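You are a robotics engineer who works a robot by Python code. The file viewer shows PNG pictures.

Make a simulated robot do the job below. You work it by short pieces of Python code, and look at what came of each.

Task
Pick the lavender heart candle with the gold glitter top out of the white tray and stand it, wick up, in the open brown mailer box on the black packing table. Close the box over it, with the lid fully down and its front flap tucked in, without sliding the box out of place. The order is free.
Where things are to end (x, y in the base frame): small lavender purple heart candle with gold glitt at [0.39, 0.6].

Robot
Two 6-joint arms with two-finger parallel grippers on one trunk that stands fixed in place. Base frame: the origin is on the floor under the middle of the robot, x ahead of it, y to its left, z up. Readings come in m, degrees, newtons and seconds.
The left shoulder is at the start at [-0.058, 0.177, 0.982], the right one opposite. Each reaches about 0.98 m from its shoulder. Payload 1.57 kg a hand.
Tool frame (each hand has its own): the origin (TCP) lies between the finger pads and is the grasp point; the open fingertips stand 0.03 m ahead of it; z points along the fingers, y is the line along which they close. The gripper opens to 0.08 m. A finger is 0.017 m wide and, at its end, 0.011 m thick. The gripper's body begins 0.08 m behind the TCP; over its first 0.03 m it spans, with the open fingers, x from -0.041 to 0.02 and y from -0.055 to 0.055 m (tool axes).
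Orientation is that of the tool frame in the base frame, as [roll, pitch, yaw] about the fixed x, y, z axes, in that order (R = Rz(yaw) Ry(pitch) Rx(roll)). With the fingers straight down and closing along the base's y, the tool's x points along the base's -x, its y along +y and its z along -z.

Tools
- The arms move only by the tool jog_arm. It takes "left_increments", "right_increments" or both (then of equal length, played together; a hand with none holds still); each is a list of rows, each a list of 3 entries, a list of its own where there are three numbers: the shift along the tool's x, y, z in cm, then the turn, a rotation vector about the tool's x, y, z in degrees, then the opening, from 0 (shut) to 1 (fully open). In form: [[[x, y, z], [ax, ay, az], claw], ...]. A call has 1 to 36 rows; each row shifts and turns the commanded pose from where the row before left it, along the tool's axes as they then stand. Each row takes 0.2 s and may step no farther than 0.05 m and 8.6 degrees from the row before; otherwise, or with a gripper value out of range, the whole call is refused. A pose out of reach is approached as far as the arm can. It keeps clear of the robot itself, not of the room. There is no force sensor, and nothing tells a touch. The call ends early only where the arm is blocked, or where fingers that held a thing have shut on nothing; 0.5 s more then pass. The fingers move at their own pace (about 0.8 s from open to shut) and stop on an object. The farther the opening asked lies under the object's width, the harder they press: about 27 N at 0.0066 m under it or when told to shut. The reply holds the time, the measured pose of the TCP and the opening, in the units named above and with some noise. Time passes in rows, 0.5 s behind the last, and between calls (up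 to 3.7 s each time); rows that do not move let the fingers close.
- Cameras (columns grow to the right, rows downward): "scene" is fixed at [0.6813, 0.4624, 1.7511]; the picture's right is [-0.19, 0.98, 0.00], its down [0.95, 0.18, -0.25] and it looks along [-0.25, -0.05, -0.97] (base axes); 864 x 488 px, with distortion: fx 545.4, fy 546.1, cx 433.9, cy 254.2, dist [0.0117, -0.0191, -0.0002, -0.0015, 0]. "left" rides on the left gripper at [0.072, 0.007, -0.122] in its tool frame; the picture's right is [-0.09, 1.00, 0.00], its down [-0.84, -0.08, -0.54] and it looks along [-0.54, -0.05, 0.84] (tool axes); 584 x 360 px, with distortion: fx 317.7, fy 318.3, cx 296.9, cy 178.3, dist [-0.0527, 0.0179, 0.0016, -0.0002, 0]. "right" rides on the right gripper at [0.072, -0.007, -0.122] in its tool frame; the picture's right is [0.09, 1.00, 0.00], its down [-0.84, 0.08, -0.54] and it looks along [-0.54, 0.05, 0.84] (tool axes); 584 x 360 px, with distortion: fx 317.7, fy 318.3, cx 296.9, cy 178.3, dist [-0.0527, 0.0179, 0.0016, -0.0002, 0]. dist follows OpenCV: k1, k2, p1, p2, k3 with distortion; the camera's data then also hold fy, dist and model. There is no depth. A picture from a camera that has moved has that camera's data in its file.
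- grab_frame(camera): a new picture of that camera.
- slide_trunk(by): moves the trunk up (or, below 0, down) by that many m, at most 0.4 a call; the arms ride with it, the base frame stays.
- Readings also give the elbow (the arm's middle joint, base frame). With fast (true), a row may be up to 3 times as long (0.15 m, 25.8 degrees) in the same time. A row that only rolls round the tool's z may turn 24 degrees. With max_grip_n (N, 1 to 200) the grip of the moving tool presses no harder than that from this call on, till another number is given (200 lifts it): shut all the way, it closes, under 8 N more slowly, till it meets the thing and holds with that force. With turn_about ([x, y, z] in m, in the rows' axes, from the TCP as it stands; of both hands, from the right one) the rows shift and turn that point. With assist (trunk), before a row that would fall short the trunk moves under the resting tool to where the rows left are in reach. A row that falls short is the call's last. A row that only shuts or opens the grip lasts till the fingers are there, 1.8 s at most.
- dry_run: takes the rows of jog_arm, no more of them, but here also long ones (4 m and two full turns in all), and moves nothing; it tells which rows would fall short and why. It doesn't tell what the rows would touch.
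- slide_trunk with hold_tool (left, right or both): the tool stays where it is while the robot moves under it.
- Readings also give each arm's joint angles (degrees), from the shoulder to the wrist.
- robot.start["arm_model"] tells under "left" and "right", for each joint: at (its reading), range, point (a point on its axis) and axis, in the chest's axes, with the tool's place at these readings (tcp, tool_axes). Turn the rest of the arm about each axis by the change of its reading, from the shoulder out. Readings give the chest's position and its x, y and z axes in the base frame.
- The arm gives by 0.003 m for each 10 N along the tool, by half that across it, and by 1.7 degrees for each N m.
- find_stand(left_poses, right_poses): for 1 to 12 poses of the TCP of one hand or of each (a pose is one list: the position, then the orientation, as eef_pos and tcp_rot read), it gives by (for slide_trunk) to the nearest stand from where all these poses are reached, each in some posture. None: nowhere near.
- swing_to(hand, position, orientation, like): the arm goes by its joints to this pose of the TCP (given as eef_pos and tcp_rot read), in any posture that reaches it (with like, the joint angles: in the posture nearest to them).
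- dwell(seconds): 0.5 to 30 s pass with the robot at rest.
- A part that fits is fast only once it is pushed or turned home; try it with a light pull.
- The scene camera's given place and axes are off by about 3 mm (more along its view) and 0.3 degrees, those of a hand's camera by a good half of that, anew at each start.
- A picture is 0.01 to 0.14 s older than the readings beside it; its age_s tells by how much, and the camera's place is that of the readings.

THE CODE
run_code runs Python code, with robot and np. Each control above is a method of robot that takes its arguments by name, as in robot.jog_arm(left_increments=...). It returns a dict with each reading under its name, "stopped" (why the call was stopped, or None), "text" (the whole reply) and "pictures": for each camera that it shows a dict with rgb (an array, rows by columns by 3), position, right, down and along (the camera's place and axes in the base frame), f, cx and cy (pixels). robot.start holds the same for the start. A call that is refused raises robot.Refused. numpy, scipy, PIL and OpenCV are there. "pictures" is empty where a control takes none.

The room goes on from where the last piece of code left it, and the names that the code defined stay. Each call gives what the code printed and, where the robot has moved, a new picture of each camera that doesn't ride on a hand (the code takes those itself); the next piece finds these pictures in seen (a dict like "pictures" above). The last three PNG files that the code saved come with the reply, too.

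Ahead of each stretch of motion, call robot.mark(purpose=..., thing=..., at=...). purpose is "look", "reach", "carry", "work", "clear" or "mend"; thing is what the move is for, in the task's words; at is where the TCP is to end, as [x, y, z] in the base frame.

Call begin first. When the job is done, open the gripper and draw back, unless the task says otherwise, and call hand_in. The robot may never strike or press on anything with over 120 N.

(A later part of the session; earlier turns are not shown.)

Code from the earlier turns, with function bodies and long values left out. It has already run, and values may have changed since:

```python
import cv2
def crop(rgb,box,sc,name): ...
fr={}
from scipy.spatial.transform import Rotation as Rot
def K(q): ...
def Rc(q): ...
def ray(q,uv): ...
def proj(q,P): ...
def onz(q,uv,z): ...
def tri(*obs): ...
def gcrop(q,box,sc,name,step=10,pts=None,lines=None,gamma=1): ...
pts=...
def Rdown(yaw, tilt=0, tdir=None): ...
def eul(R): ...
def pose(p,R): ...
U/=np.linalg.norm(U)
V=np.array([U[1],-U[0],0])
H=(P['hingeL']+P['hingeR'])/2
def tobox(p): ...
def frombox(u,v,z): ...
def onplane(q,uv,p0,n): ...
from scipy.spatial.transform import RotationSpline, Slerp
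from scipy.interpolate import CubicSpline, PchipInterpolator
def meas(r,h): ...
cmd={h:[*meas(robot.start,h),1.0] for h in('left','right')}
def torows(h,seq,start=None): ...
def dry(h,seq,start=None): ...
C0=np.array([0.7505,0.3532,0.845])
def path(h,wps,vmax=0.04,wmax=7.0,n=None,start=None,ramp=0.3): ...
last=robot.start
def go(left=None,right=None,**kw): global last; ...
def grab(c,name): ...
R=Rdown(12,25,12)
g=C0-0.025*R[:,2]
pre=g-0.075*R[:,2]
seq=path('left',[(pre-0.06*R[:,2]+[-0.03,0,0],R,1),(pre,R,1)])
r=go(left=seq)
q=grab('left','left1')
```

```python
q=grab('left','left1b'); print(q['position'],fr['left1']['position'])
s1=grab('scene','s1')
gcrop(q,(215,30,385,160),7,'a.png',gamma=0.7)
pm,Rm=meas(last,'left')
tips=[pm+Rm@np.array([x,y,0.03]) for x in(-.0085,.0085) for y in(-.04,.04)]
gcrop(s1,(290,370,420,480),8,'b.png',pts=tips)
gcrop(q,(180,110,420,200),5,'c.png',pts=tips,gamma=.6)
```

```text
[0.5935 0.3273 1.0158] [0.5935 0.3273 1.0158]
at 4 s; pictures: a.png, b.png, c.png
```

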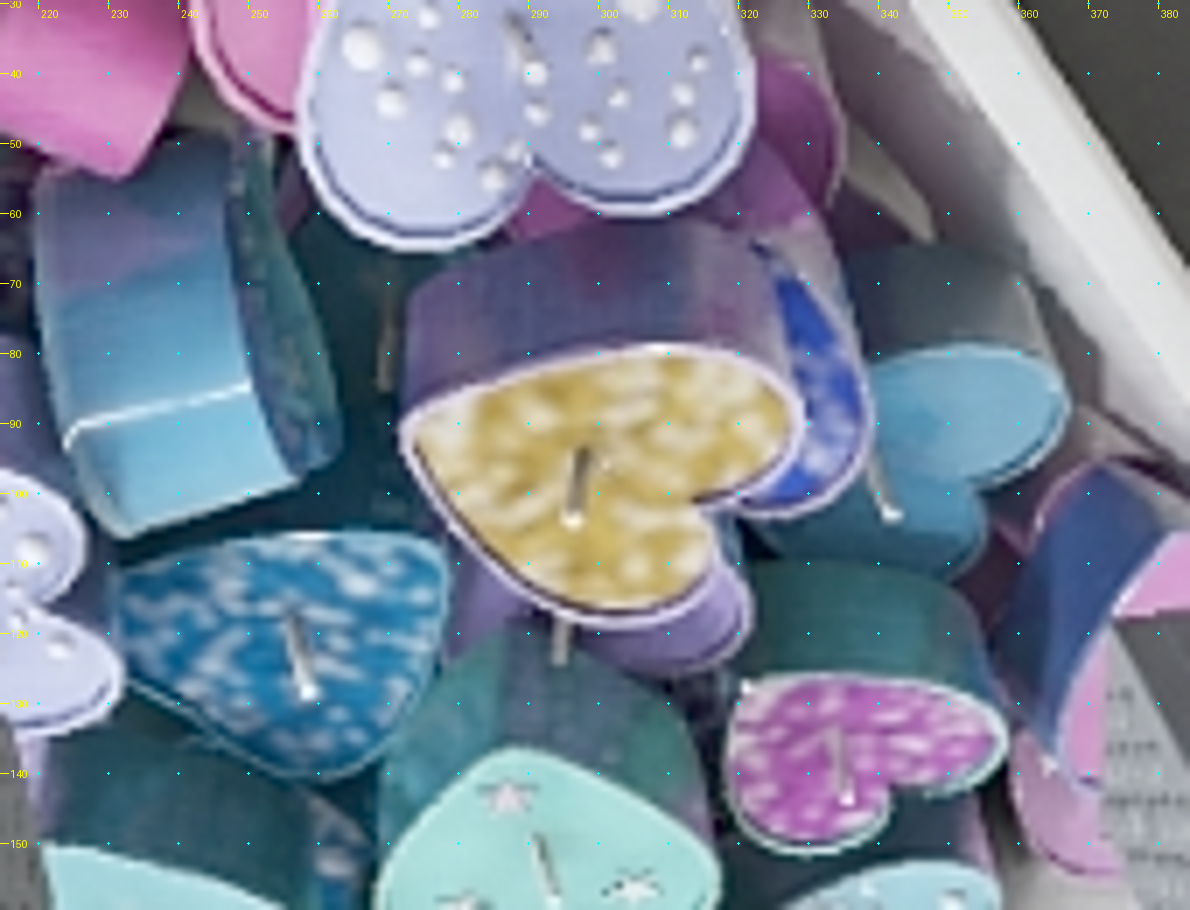

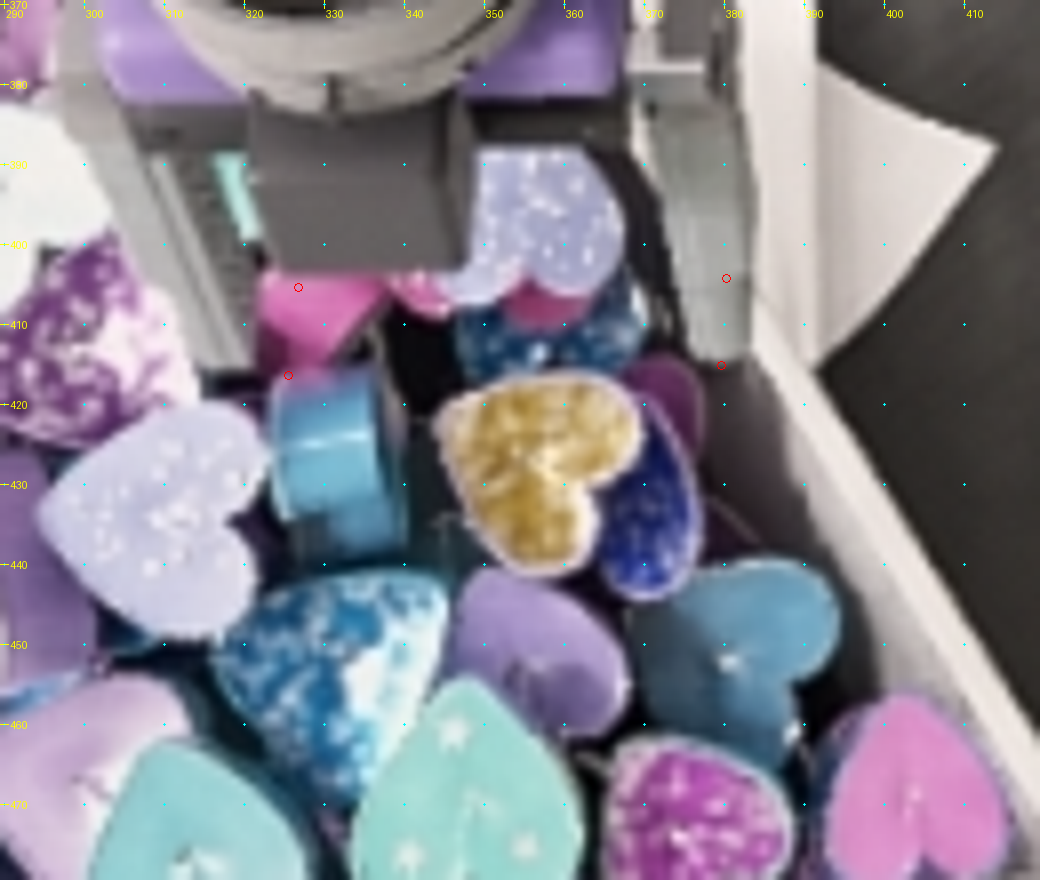

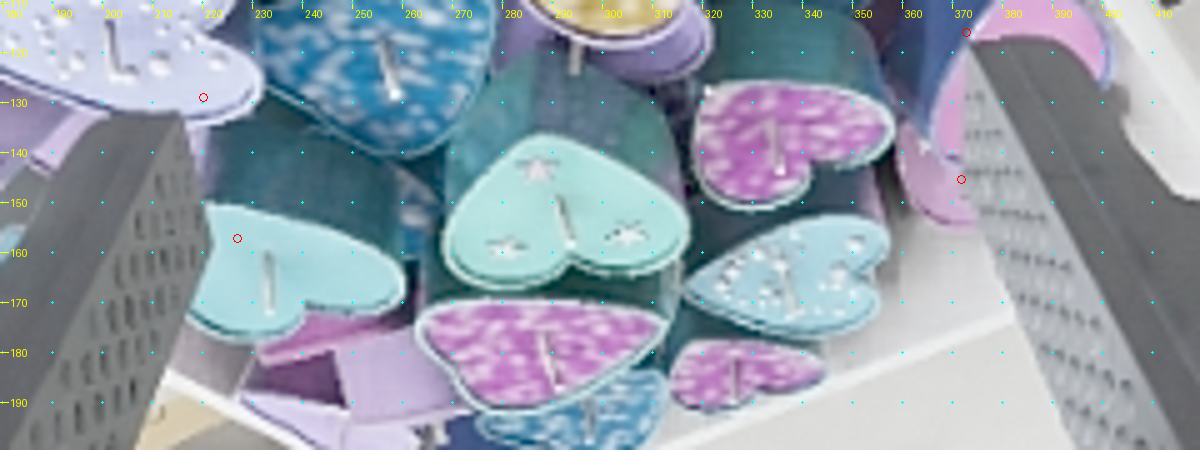

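```python
from scipy.optimize import least_squares
def camof(n): return 'scene' if n[0]=='s' else ('left' if n[0]=='l' else 'right')
corr={c:np.zeros(6) for c in('scene','left','right')}
def cq(n,c=None):
    q=dict(fr[n]); c=corr[camof(n)] if c is None else c
    M=Rc(q); q['position']=np.array(q['position'])+M@c[:3]; M=M@Rot.from_rotvec(c[3:]).as_matrix()
    q['right'],q['down'],q['along']=M.T; return q
ties={k:[('s0',a),('left0',b)] for k,(a,b) in pts.items() if k!='A_in'}
ties.update({'tip':[('s0',(343.8,422)),('left1',(271.7,91))],'notch':[('s0',(363.3,430.6)),('left1',(316.5,103))],
'st1':[('s0',(346,461)),('left1',(287.3,143.3))],'st2':[('s0',(340.5,476.5)),('left1',(280.5,159.5))],'st3':[('s0',(355,475.2)),('left1',(305,156.5))],
'lavn':[('s0',(355.8,403.7)),('left1',(290.5,54))],'magn':[('s0',(378,478.5)),('left1',(342,142.5))],'bln':[('s0',(387.5,454.8)),('left1',(354.5,99))],
'w':[('s0',(289.5,393)),('left0',(264.5,288.5)),('right0',(368.5,235)),('left1',(113,29))],
'st4':[('s0',(315,380)),('left0',(281.5,278)),('right0',(391.5,224.5))],
'st5':[('s0',(313,393.7)),('left0',(284.5,284.5)),('right0',(390,233)),('left1',(174,23))],
'lt':[('s0',(294.3,433.5)),('right0',(379.5,267)),('left1',(171.5,118.5))]})
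known=[]
def addtips(n,pm,Rm,x,uvm,uvp,hw=.0415):
    known.append((n,pm+Rm@np.array([x,-hw,.03]),uvm)); known.append((n,pm+Rm@np.array([x,hw,.03]),uvp))
addtips('s1',pm,Rm,-.008,(321,415.5),(376.5,414.5))
addtips('left1',pm,Rm,.008,(215.5,131.5),(373.5,118.5))
addtips('right0',*meas(robot.start,'right'),.008,(223.5,119),(382,133))
def BA():
    global corr,PT
    ks=list(ties); x0=np.r_[np.zeros(18),np.concatenate([tri(*[(fr[n],uv) for n,uv in ties[k]])[0] for k in ks])]
    def f(x):
        cs=dict(zip(('scene','left','right'),x[:18].reshape(3,6))); Q={}
        def g(n):
            if n not in Q: Q[n]=cq(n,cs[camof(n)])
            return Q[n]
        r=[cs['scene']/np.r_[.003,.003,.005,[.005]*3],cs['left']/np.r_[[.0015]*3,[.003]*3],cs['right']/np.r_[[.0015]*3,[.003]*3]]
        for i,k in enumerate(ks):
            for n,uv in ties[k]: r.append((proj(g(n),x[18+3*i:21+3*i])[0]-uv)/(.5 if n[0]=='s' else .8))
        for n,X,uv in known: r.append((proj(g(n),X)[0]-uv)/(.7 if n[0]=='s' else 1.2))
        return np.concatenate(r)
    o=least_squares(f,x0,x_scale=1e-3,loss='soft_l1')
    corr=dict(zip(('scene','left','right'),o.x[:18].reshape(3,6))); PT=dict(zip(ks,o.x[18:].reshape(-1,3)))
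    print('rms',np.sqrt(np.mean(o.fun**2)),np.abs(o.fun).max(),corr)
BA()
for k in PT: print(k,PT[k])
S=cq('s0');L1=cq('left1')
for nm,a,b in [('lobe far',(357,441.7),(303,119.5)),('lobe near top',(361,415.7),(309,78.3)),('lobe right',(369.8,423.5),(329.3,90)),('blue far',(370,444.5),(326,103.5)),('blue right',(377.3,437),(339,90)),('blue tip',(369.5,418.5),(322,63)),('side blue ridge r',(335,423.8),(250,84.5)),('side blue ridge l',(324,425.5),(224,92)),('purple',(368,454),(321.5,115)),('purple far',(361,461.5),(309,125.5)),('teal gl',(345.3,444.5),(278.5,109)),('lav lobe l',(349,407),(274,65.5)),('lav lobe r',(361,406.3),(303,60.3))]:
    print(nm,tri((S,a),(L1,b)))
```

```text
rms 0.4717753795447654 1.8556128193703054 {'scene': array([ 0.0022, -0.0006, -0.0017,  0.0003,  0.0019, -0.0093]), 'left': array([ 0.0007, -0.0011, -0.0007, -0.003 ,  0.0027, -0.0002]), 'right': array([-0.0022, -0.0025, -0.0012,  0.0008, -0.0034,  0.    ])}
A_top [0.2885 0.5994 0.8097]
B_top [0.3997 0.5039 0.8092]
B_bot [0.4    0.5034 0.7621]
C_top [0.4639 0.577  0.8091]
hingeR [0.4583 0.5823 0.809 ]
hingeL [0.356  0.6674 0.8096]
flapR [0.499  0.6244 0.9391]
B_in [0.3961 0.5105 0.808 ]
tip [0.7457 0.3365 0.8457]
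notch [0.7521 0.3694 0.8476]
st1 [0.8014 0.3534 0.8464]
st2 [0.8251 0.3501 0.8463]
st3 [0.8189 0.3716 0.8463]
lavn [0.7151 0.3468 0.8446]
magn [0.819  0.4073 0.828 ]
bln [0.7841 0.4128 0.8058]
w [0.7208 0.234  0.8249]
st4 [0.6922 0.2699 0.8244]
st5 [0.7143 0.2726 0.8234]
lt [0.7779 0.2636 0.847 ]
lobe far (array([0.7705, 0.3629, 0.847 ]), [array([-0.3,  0. ]), array([ 0.7, -0.2])])
lobe near top (array([0.731 , 0.3605, 0.8471]), [array([ 0.1, -0. ]), array([-0.2,  0.1])])
lobe right (array([0.7399, 0.3766, 0.8467]), [array([-0.1,  0. ]), array([ 0.3, -0.1])])
blue far (array([0.7724, 0.3826, 0.8262]), [array([ 0.1, -0. ]), array([-0.1,  0. ])])
blue right (array([0.7593, 0.391 , 0.8236]), [array([-0.1,  0. ]), array([ 0.3, -0.1])])
blue tip (array([0.7339, 0.3722, 0.8256]), [array([-0.2,  0.1]), array([ 0.5, -0.2])])
side blue ridge r (array([0.7521, 0.3211, 0.8332]), [array([0.2, 0. ]), array([-0.3,  0.1])])
side blue ridge l (array([0.758 , 0.3036, 0.8362]), [array([-0.6, -0.1]), array([ 1.4, -0.1])])
purple (array([0.7873, 0.3823, 0.8247]), [array([-0.2,  0. ]), array([ 0.3, -0.1])])
purple far (array([0.8005, 0.3738, 0.8255]), [array([-0.3,  0.1]), array([ 0.6, -0.2])])
teal gl (array([0.7799, 0.3442, 0.8285]), [array([ 0.1, -0. ]), array([-0.3,  0.1])])
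lav lobe l (array([0.7221, 0.3377, 0.8477]), [array([-0.6,  0. ]), array([ 1.5, -0.3])])
lav lobe r (array([0.7175, 0.3558, 0.846 ]), [array([-0.7,  0.1]), array([ 1.8, -0.6])])
at 4 s; pictures: none, as the robot has not moved
```

```python
out1=[(271.5,91),(274,88),(282,84.5),(290,81.3),(299,79),(309,78.2),(317,79.3),(324,82.5),(328.5,87),(329.3,92),(327,97),(322,101),(316.5,103),(318,107),(317,112),(313,116.5),(307,119),(300,119.3),(293,117),(286,112.5),(280,106),(275,98)]
O=np.array([onz(L1,uv,.847) for uv in out1])
m=cv2.moments((O[:,:2]*1e3).astype(np.float32)); Cc=np.array([m['m10']/m['m00']/1e3,m['m01']/m['m00']/1e3,.847]); print('centre',Cc,'wick',onz(L1,(298,94),.846))
print('bottom',onplane(L1,(308,61),onz(L1,(309,78.2),.847),np.array([1,0,0.])), 'wick top',onplane(L1,(296.5,104),onz(L1,(298,94),.846),np.array([1,0,0.])))
for yaw in range(-30,100,10):
    Ry=Rdown(yaw); w=(O-Cc)@Ry[:,1]; a=(O-Cc)@-Ry[:,0]
    print(yaw,round(w.max()-w.min(),4),round(w.max(),4),round(w.min(),4),'contacts along',round(a[w.argmax()],4),round(a[w.argmin()],4))
Rg=Rdown(45,27,45)
w=(O-Cc)@Rg[:,1]
tipc=Cc+Rg[:,1]*(w.max()+w.min())/2; tipc[2]=0.841; tipc=tipc+Rg[:,2]*(0.006/np.cos(np.radians(27)))
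def fing(tip,R,wd,Ln=0.015):
    Ls=[]
    for sg in(-1,1):
        for z in(0,-Ln):
            Ls.append([tip+R@np.array([x,sg*(wd/2+y),z]) for x,y in[(-.0085,0),(.0085,0),(.0085,.011),(-.0085,.011),(-.0085,0)]])
    return Ls
print(tipc)
gcrop(S,(315,390,395,470),11,'a.png',lines=fing(tipc,Rg,.054)+[O])
gcrop(L1,(215,30,385,160),7,'b.png',lines=fing(tipc,Rg,.054),gamma=.7)
```

```text
centre [0.7494 0.3579 0.847 ] wick [0.7463 0.3553 0.846 ]
bottom [0.7309 0.361  0.829 ] wick top [0.7463 0.3539 0.856 ]
-30 0.0399 0.0188 -0.0211 contacts along 0.0093 0.0032
-20 0.039 0.0172 -0.0218 contacts along 0.0069 0.0026
-10 0.0393 0.0173 -0.0219 contacts along -0.0062 -0.0012
0 0.0402 0.0188 -0.0214 contacts along -0.0079 -0.005
10 0.0401 0.0199 -0.0202 contacts along -0.0045 -0.0086
20 0.0388 0.0204 -0.0184 contacts along -0.0056 -0.012
30 0.0379 0.0211 -0.0168 contacts along -0.002 0.0004
40 0.0379 0.0211 -0.0168 contacts along 0.0017 0.0055
50 0.0382 0.0208 -0.0175 contacts along 0.0001 0.0025
60 0.0389 0.0204 -0.0185 contacts along 0.0037 0.0066
70 0.0391 0.0198 -0.0194 contacts along 0.0015 0.0033
80 0.0399 0.0192 -0.0207 contacts along 0.0049 0.0058
90 0.0398 0.0185 -0.0214 contacts along 0.0027 0.0022
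[0.7502 0.3614 0.835 ]
at 4 s; pictures: a.png, b.png
```

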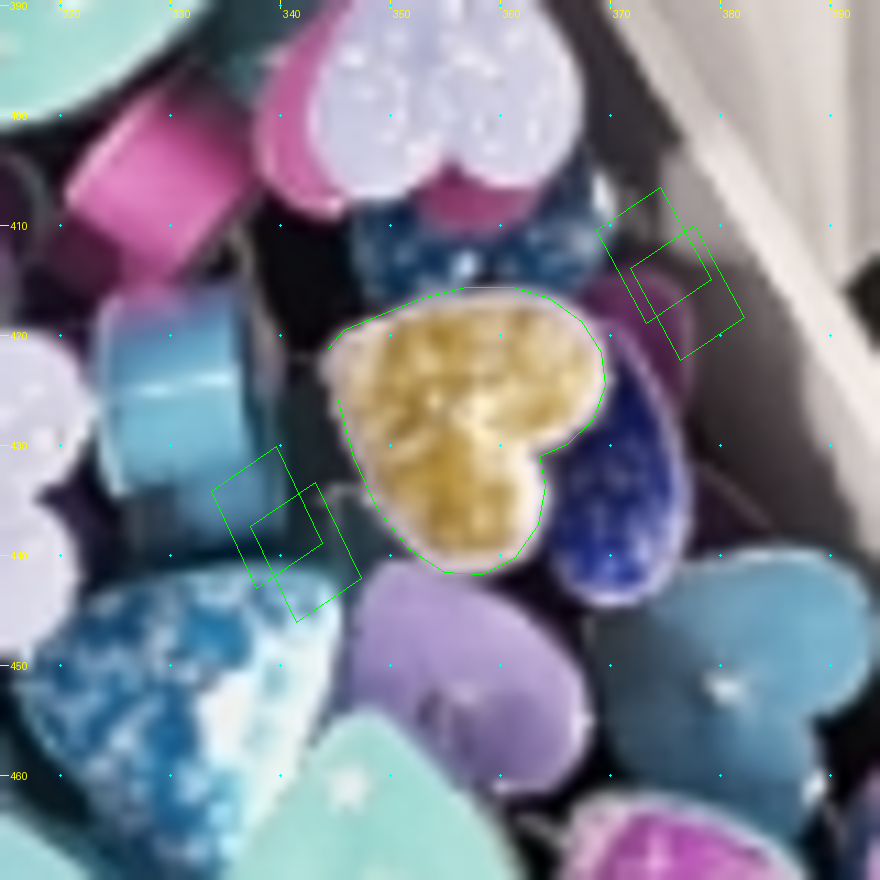

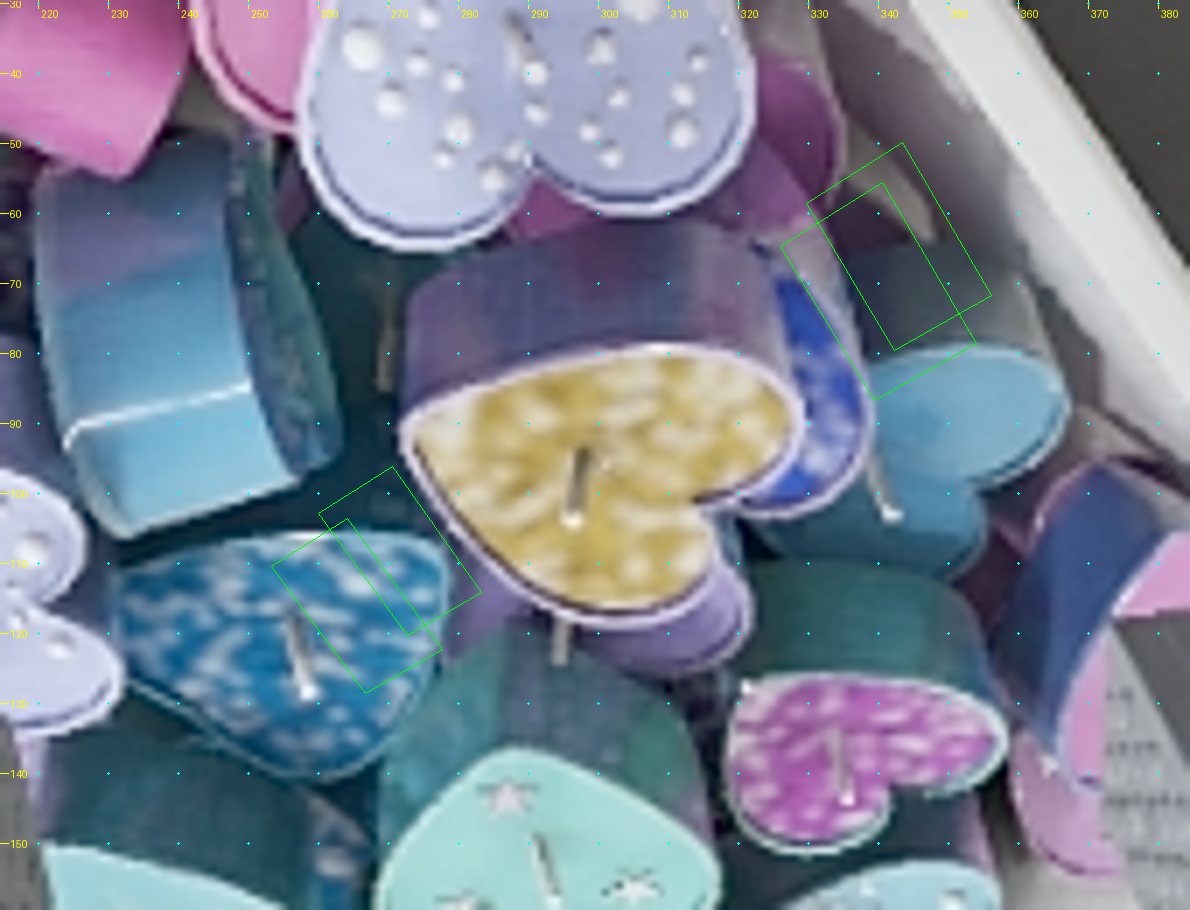

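```python
r=robot.grab_frame(camera='left'); print(r['text'][:200])
err=np.array([.0014,.001,-.0023])
Rg=Rdown(43,27,43); hd=np.array([np.cos(np.radians(43)),np.sin(np.radians(43)),0])
w=(O-Cc)@Rg[:,1]
tipc=Cc+Rg[:,1]*(w.max()+w.min())/2+0.002*hd; tipc[2]=0.841; tipc=tipc+Rg[:,2]*(0.0055/np.cos(np.radians(27)))
g=tipc-0.03*Rg[:,2]; gc=g-err
seq=path('left',[(gc-0.03*Rg[:,2]+[0,0,.003],Rg,.64),(gc,Rg,.64)],vmax=.012,wmax=6)
d=dry('left',seq+[(gc+[0,0,.025],Rg,.64)])['text']; print(g,d)
if d.startswith('every'):
    robot.mark(purpose='reach',thing='lavender heart candle with the gold glitter top',at=[float(x) for x in g])
    r=go(left=seq)
    q=grab('left','left2'); crop(q['rgb'],(0,0,584,360),2,'a.png')
    q=grab('scene','s2'); gcrop(q,(290,370,420,480),8,'b.png')
```

```text
taken
[0.7416 0.3534 0.8622] every row is in reach
t 6.6 stopped None
left 12 rows; pos [0.7407 0.3527 0.8635] err mm [ 0.547   0.3063 -1.0302] rot err [-0.0683  0.073   0.2   ] w 0.0529 [8.7, 60.3, 0.0, 87.1, -15.8, 59.9, 40.2]
at 7 s; pictures: scene, a.png, b.png
```

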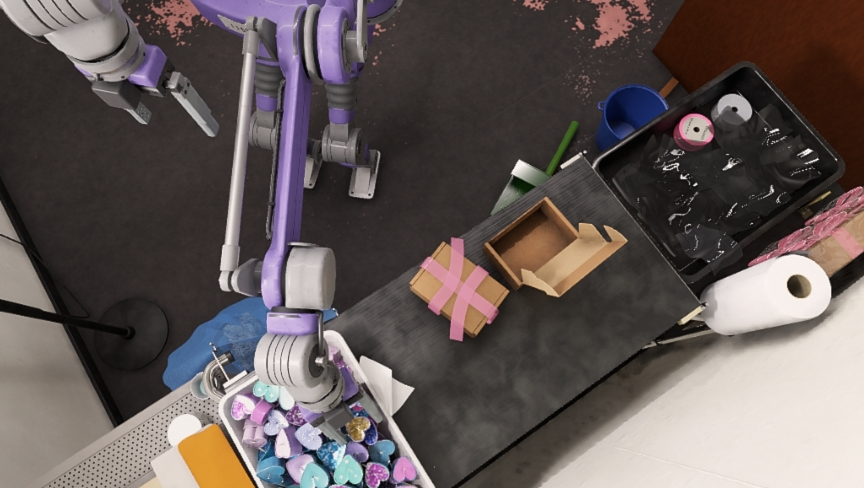

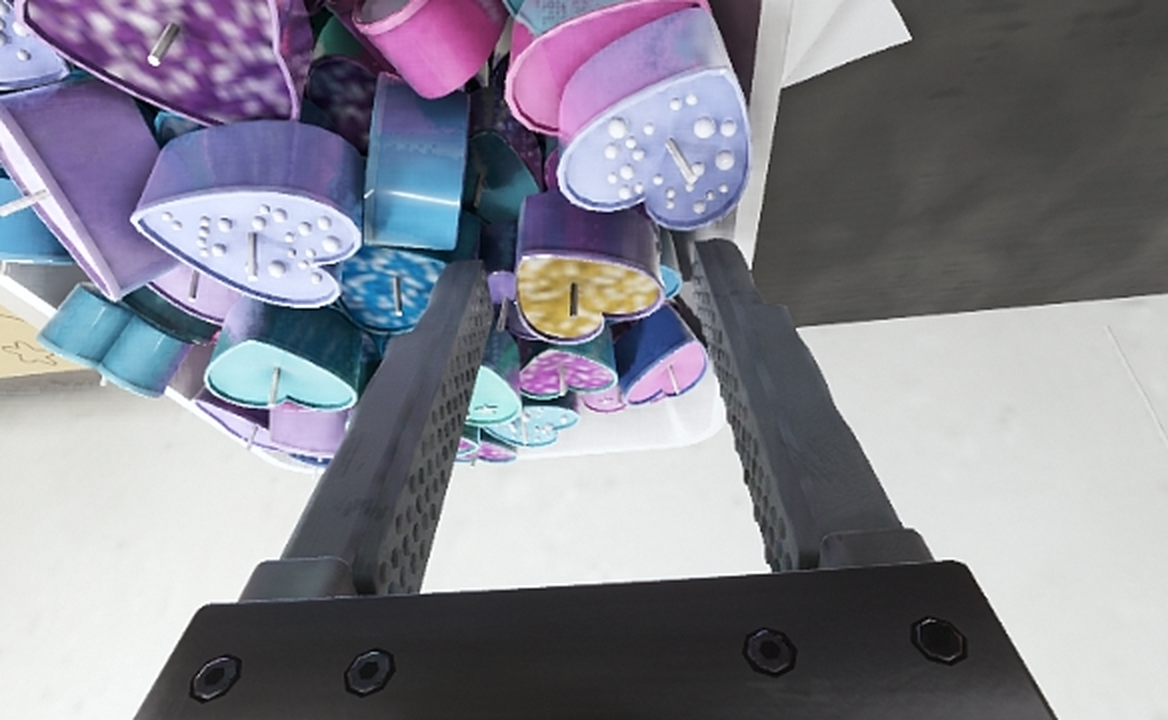

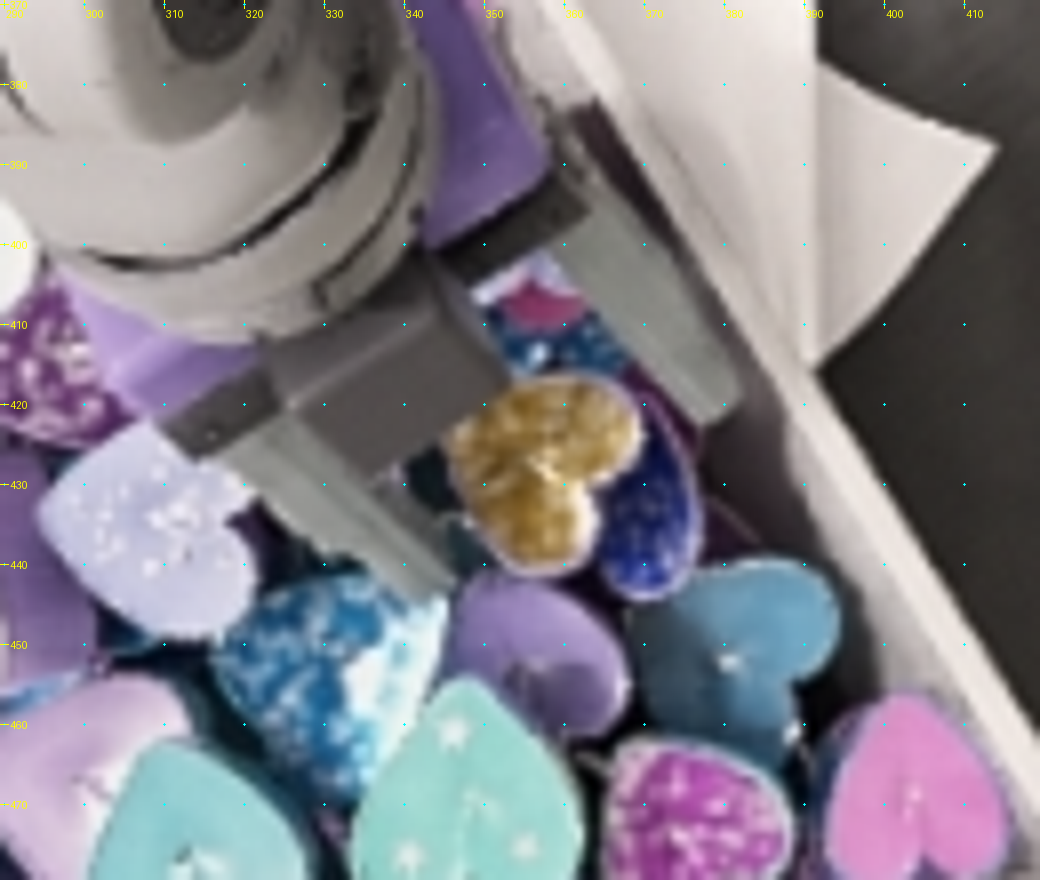

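```python
pm2,Rm2=meas(last,'left')
p0,R0,_=cmd['left']; p1=p0+0.0015*R0[:,2]
r=go(left=[(p1,R0,.55),(p1,R0,0)],max_grip_n=10)
pg,Rgm=meas(last,'left')
q=grab('left','left3'); gcrop(cq('left3'),(215,70,385,200),7,'a.png',gamma=.7,lines=[O])
```

```text
t 8.6 stopped None
left 2 rows; pos [0.741  0.3528 0.8633] err mm [ 0.349  -0.0581  0.1063] rot err [-0.0683  0.073   0.2   ] w 0.0366 [8.7, 60.5, 0.0, 87.2, -15.8, 59.9, 40.2]
at 9 s; pictures: scene, a.png
```

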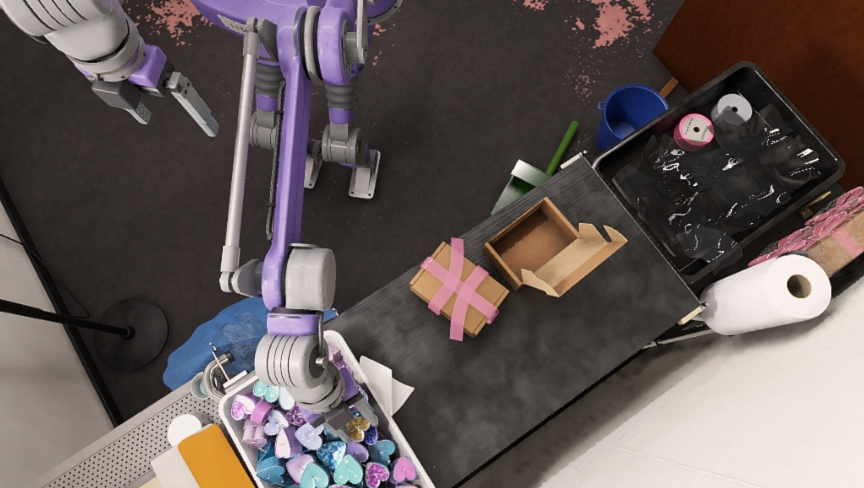

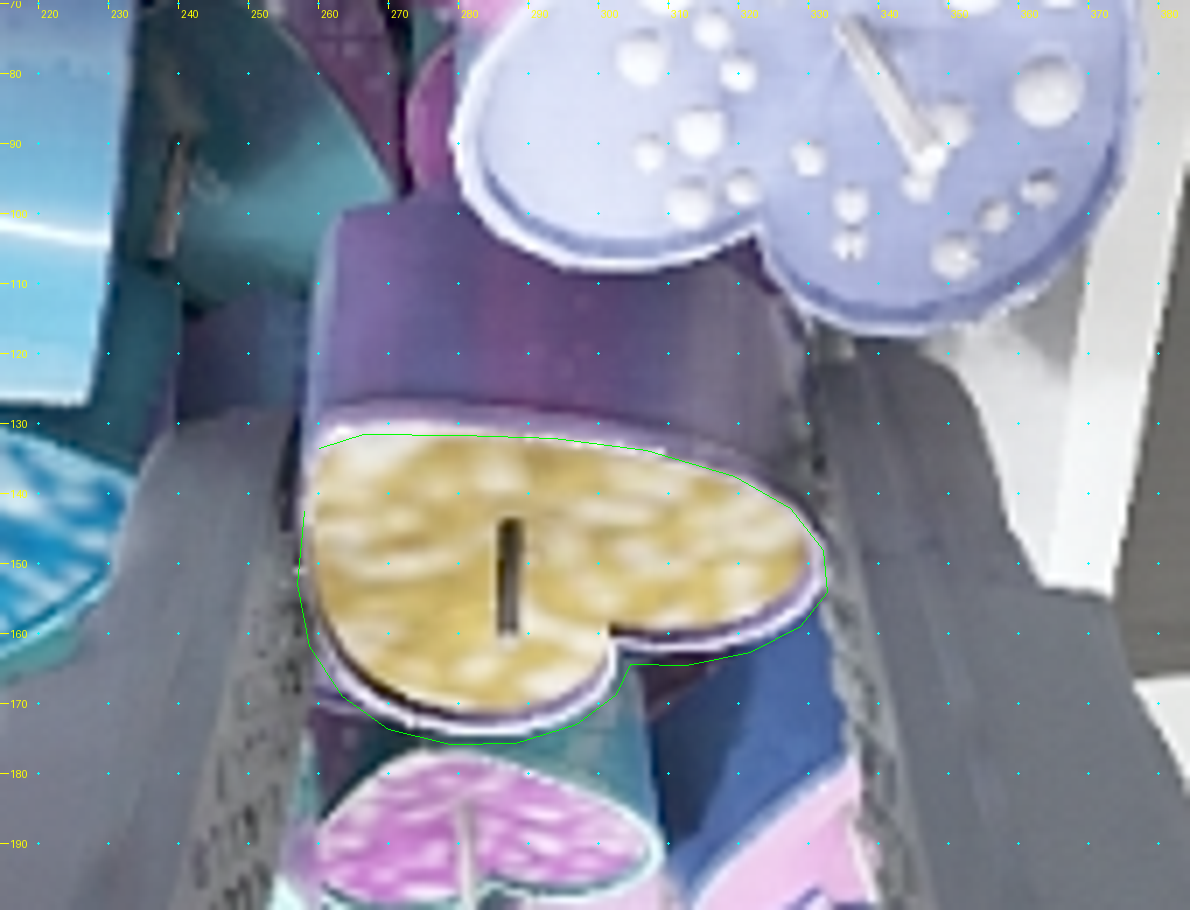

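```python
def setbox():
    global U,V,H
    U=PT['A_top']-PT['B_top']+PT['hingeL']-PT['hingeR'];U[2]=0;U/=np.linalg.norm(U)
    V=np.array([U[1],-U[0],0]); H=(PT['hingeL']+PT['hingeR'])/2
    print(U,V,H,np.degrees(np.arctan2(V[1],V[0])))
setbox()
print('target',tobox(np.array([.39,.6,.78])))
cin=Rgm.T@(np.array([Cc[0],Cc[1],.828])-pg)  # candle's bottom centre in the tool frame
Rp=Rdown(49.5,27,49.5)
def at(c,R): return np.array(c)-R@cin
p0,R0,_=cmd['left']
over=frombox(0,-.048,.025)
seq=path('left',[(p0+[0,0,.028],R0,0),(p0+[-.025,.004,.06],R0,0),(at([.55,.44,.90],Rp),Rp,0),(at(frombox(-.04,-.075,.07),Rp),Rp,0),(at(over,Rp),Rp,0)],vmax=.035)
d=dry('left',seq)['text']; print(len(seq),d)
if d.startswith('every'):
    robot.mark(purpose='carry',thing='lavender heart candle with the gold glitter top',at=[float(x) for x in at([.388,.598,.765],Rp)])
    r=go(left=seq)
    q=grab('left','left4'); crop(q['rgb'],(0,0,584,360),2,'a.png')
    q=grab('scene','s4'); pm4,Rm4=meas(last,'left')
```

```text
[-0.7633  0.646   0.    ] [0.646  0.7633 0.    ] [0.4072 0.6248 0.8093] 49.759665732730525
target [-0.0029 -0.03   -0.0293]
22 every row is in reach
t 13.3 stopped None
left 22 rows; pos [0.3689 0.5825 0.8684] err mm [ 0.5411  0.3928 -1.2172] rot err [-0.21    0.0621 -0.0452] w 0.0366 [43.7, 20.5, 0.0, 125.7, 3.1, 57.2, 6.5]
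at 13 s; pictures: scene, a.png
```

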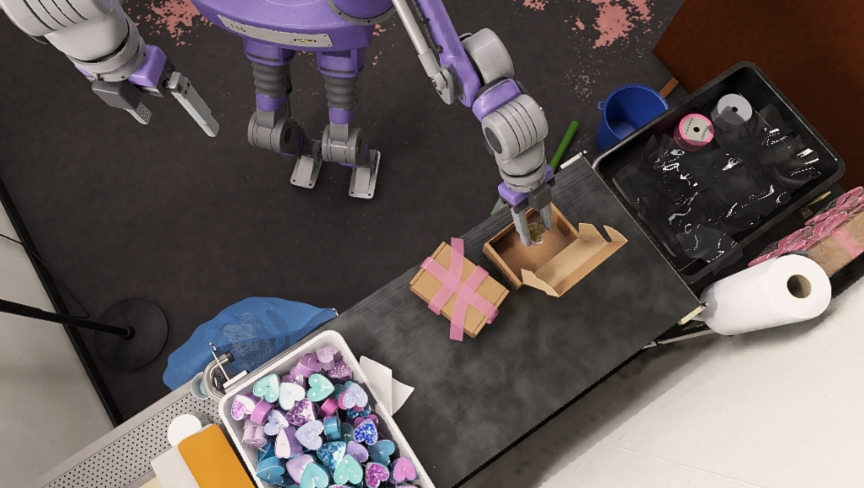

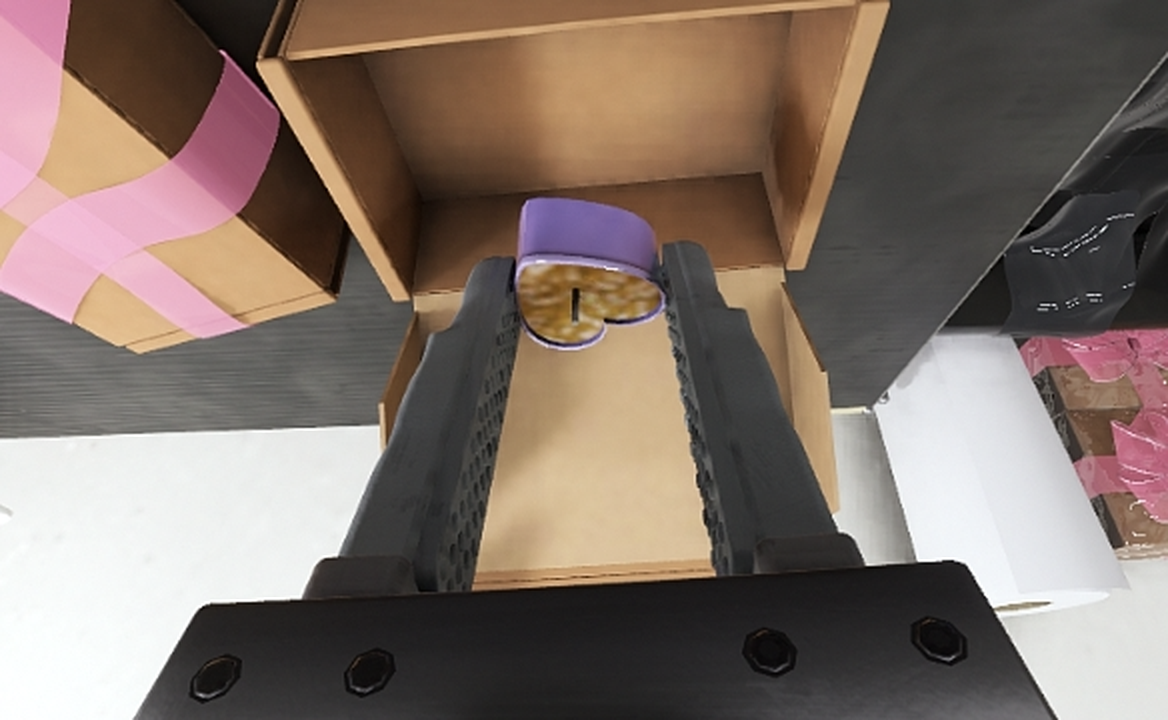

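```python
L4=cq('left4')
bp=[PT[k] for k in('A_top','B_top','B_bot','C_top','hingeR','hingeL','B_in')]
gcrop(L4,(115,0,275,230),5,'a.png',pts=bp,gamma=.8)
gcrop(L4,(330,0,490,270),4,'b.png',pts=bp,gamma=.8)
```

```text
at 13 s; pictures: a.png, b.png
```

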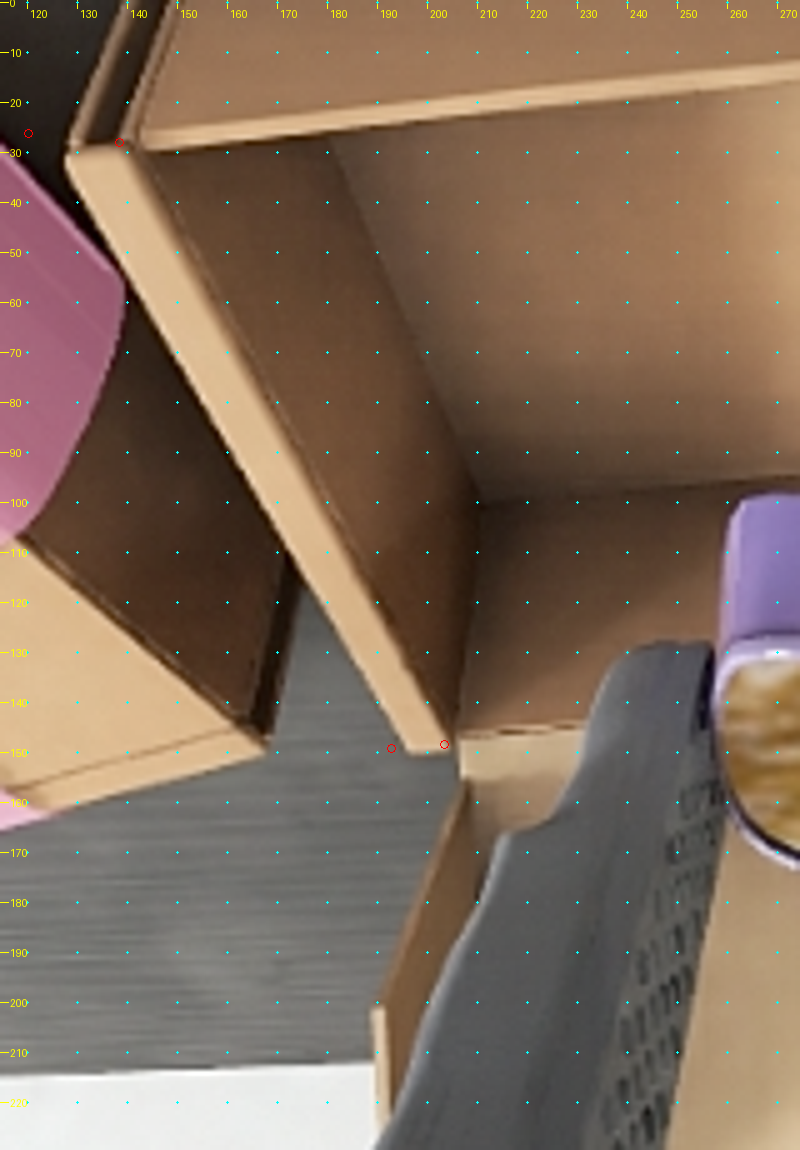

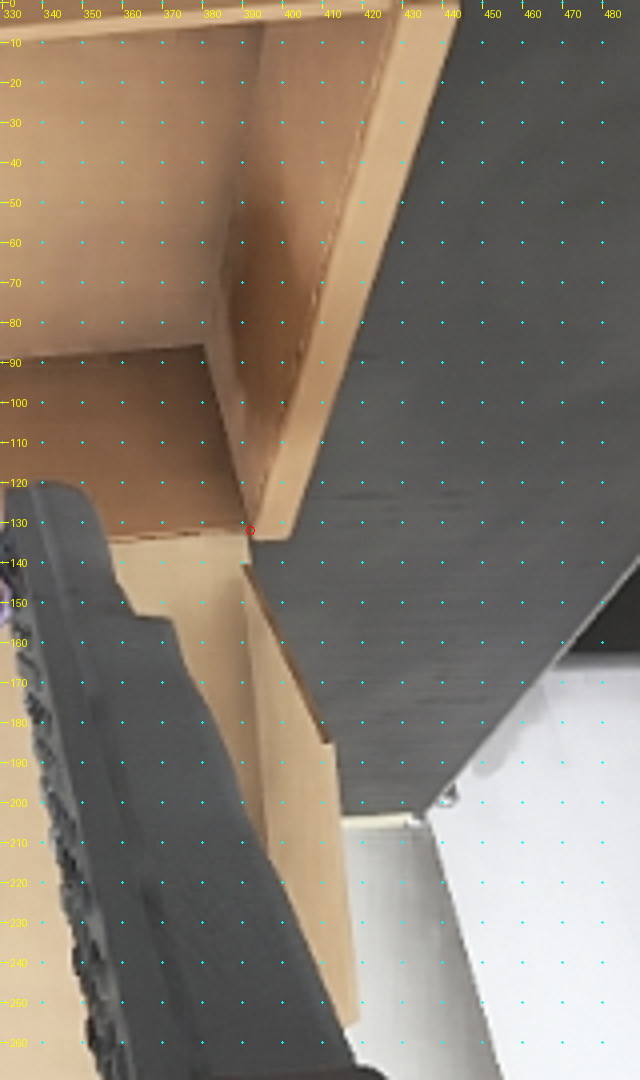

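```python
for k,uv in [('B_top',(127.5,30.5)),('B_in',(143.5,29.5)),('C_top',(196.3,150.5)),('hingeR',(205.5,147.5)),('hingeL',(391.5,131.5))]: ties[k].append(('left4',uv))
ties['D_top']=[('left0',(553.5,78.5)),('left4',(402,134.5))]
ties['floorL']=[('left0',(527,72.5)),('left4',(380.3,85.3))]
ties['dustL']=[('s0',(578.3,222.5)),('left0',(569,87)),('left4',(411.5,185))]
ties['dustR']=[('s0',(520.7,268)),('left0',(480,163.5)),('left4',(190,201))]
ties['rib']=[('s0',(509,290.7)),('left0',(454.5,165)),('left4',(168,149.5))]
ties['notch'].append(('left3',(303,162)))
ties['lavn'].append(('left3',(322.5,103)))
BA(); setbox()
for k in ['A_top','B_top','B_bot','B_in','C_top','D_top','hingeR','hingeL','floorL','dustL','dustR','flapR','rib','notch','tip']: print(k,PT[k],tobox(PT[k]))
L4=cq('left4');S=cq('s0');L0=cq('left0')
for uv in[(211,99.5),(380.3,85.3)]: print('floor',onplane(L4,uv,H-0.001*V,V))
print('A bot',onplane(L0,(490.5,26.5),PT['A_top'],V),'B bot',onplane(L0,(412.5,109),PT['B_top'],V))
cb=pm4+Rm4@cin
gcrop(cq('s4'),(480,190,600,300),8,'a.png',lines=fing(pm4+.03*Rm4[:,2],Rm4,.039)+[np.array([pm4+Rm4@Rgm.T@(o-pg) for o in O])])
gcrop(L4,(215,70,385,200),7,'b.png',lines=[np.array([pm4+Rm4@Rgm.T@(o+[0,0,dz]-pg) for o in O]) for dz in(-.001,-.019)])
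```

```text
rms 0.5316155122863133 2.01984329994211 {'scene': array([ 0.0036, -0.0006, -0.0019, -0.0007,  0.0027, -0.0026]), 'left': array([ 0.0006, -0.0009, -0.0016, -0.0023,  0.0034,  0.0011]), 'right': array([-0.0023, -0.0025, -0.0011,  0.0011, -0.0028, -0.0001])}
[-0.7602  0.6497  0.    ] [0.6497 0.7602 0.    ] [0.4085 0.6276 0.8066] 49.48135149919689
A_top [0.289 0.603 0.806] [ 0.0748 -0.0963 -0.0006]
B_top [0.4005 0.5068 0.808 ] [-0.0725 -0.097   0.0014]
B_bot [0.4007 0.5056 0.7597] [-0.0733 -0.0978 -0.0469]
B_in [0.3969 0.5125 0.8058] [-0.066  -0.0951 -0.0007]
C_top [0.4651 0.5798 0.808 ] [-0.0741  0.0004  0.0014]
D_top [0.3521 0.6744 0.8104] [ 0.0733 -0.0011  0.0038]
hingeR [0.4596 0.5844 0.8066] [-0.0669  0.0003 -0.    ]
hingeL [0.3574 0.6708 0.8066] [ 0.0669 -0.0003  0.    ]
floorL [0.3567 0.67   0.7617] [ 0.0669 -0.0014 -0.0449]
dustL [0.3478 0.6573 0.8588] [ 0.0654 -0.0168  0.0522]
dustR [0.4466 0.572  0.8586] [-0.0651 -0.0175  0.052 ]
flapR [0.5006 0.6265 0.9383] [-0.0708  0.059   0.1317]
rib [0.4779 0.5643 0.8077] [-0.0939 -0.003   0.0011]
notch [0.7532 0.3694 0.8456] [-0.4298  0.0277  0.039 ]
tip [0.7457 0.3365 0.8454] [-0.4455 -0.0022  0.0388]
floor [0.4589 0.5832 0.7602]
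floor [0.3569 0.6703 0.7613]
A bot [0.2894 0.6027 0.7584] B bot [0.4014 0.5061 0.758 ]
at 13 s; pictures: a.png, b.png
```

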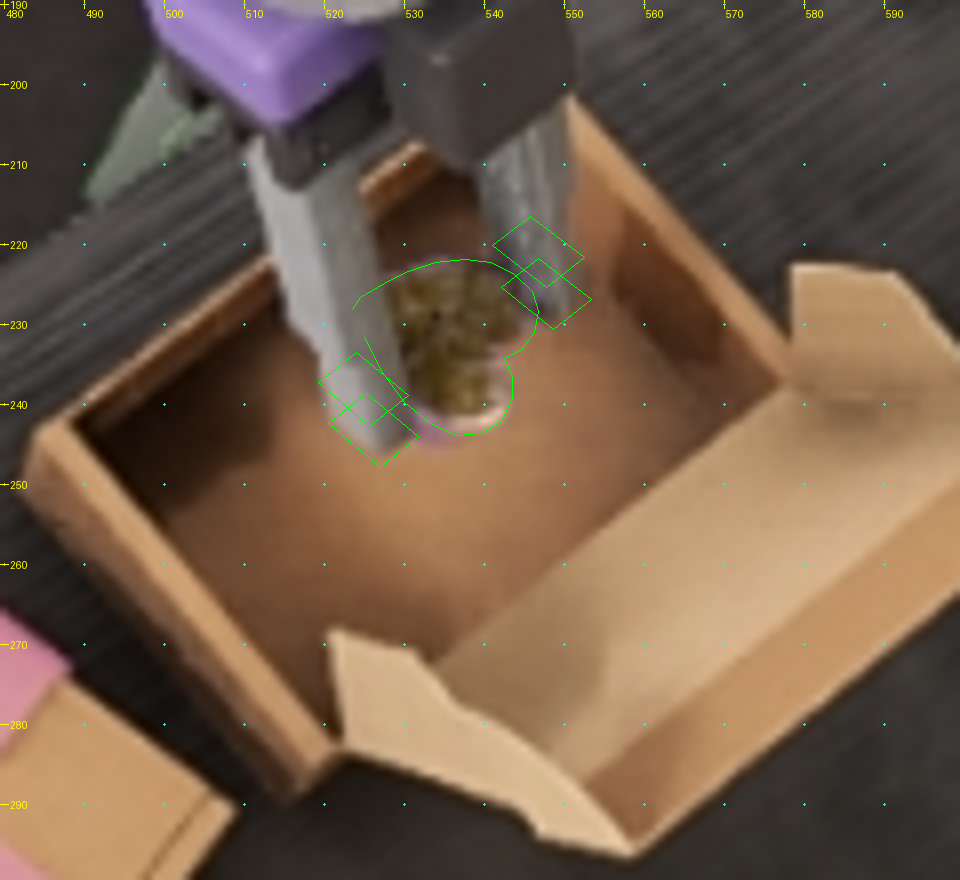

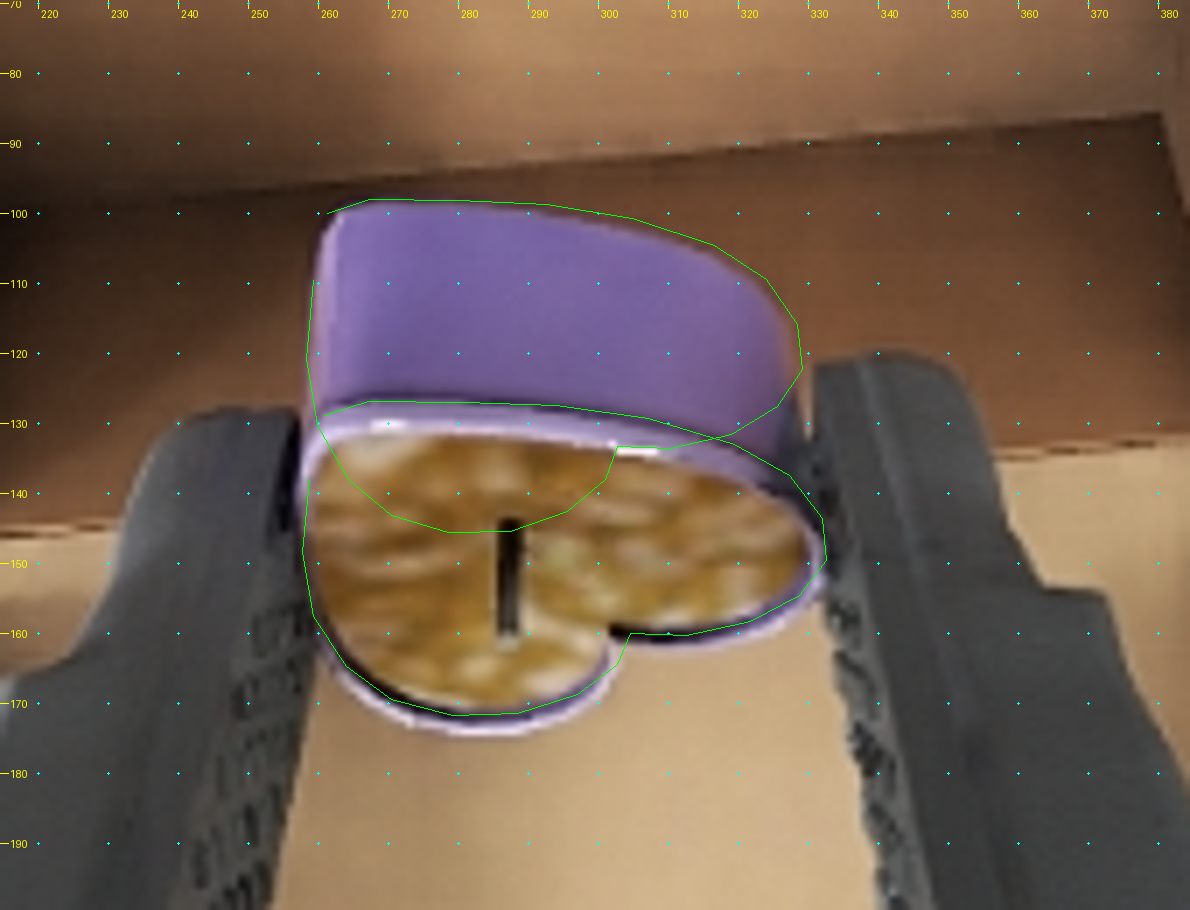

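```python
err=np.array([.0004,.0003,-.0007])
tg=at([.3895,.5995,.7613],Rp)-err
seq=path('left',[(tg+[0,0,.012],Rp,0),(tg,Rp,0)],vmax=.014,ramp=.4)
r=go(left=seq)
q=grab('left','left5'); crop(q['rgb'],(0,0,584,360),2,'a.png'); pm5,Rm5=meas(last,'left'); print(pm5+Rm5@cin)
```

```text
t 15.2 stopped None
left 9 rows; pos [0.3827 0.5933 0.797 ] err mm [ 1.391   0.1777 -0.2832] rot err [-0.152  0.13  -0.1  ] w 0.0366 [42.8, 31.6, 0.0, 135.2, 2.5, 57.1, 7.5]
[0.3904 0.5993 0.7617]
at 15 s; pictures: scene, a.png
```

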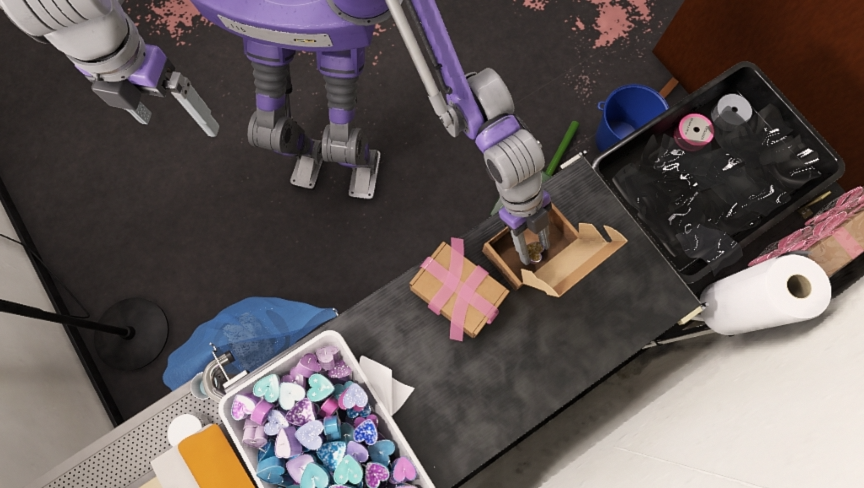

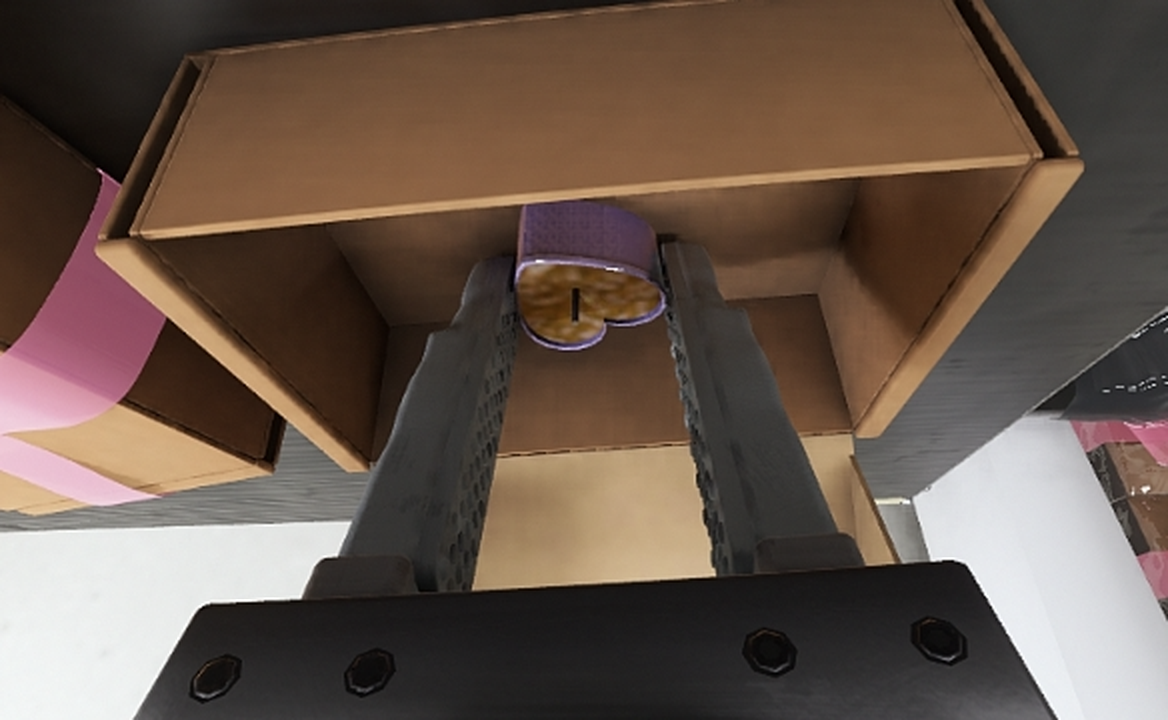

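```python
L5=cq('left5')
bp=[PT[k] for k in('A_top','B_top','B_bot','C_top','D_top','hingeR','hingeL','B_in','floorL')]
gcrop(L5,(35,15,215,250),4,'a.png',pts=bp,gamma=.7)
gcrop(L5,(390,0,560,245),4,'b.png',pts=bp,gamma=.7)
gcrop(L5,(215,70,385,200),7,'c.png')
```

```text
at 15 s; pictures: a.png, b.png, c.png
```

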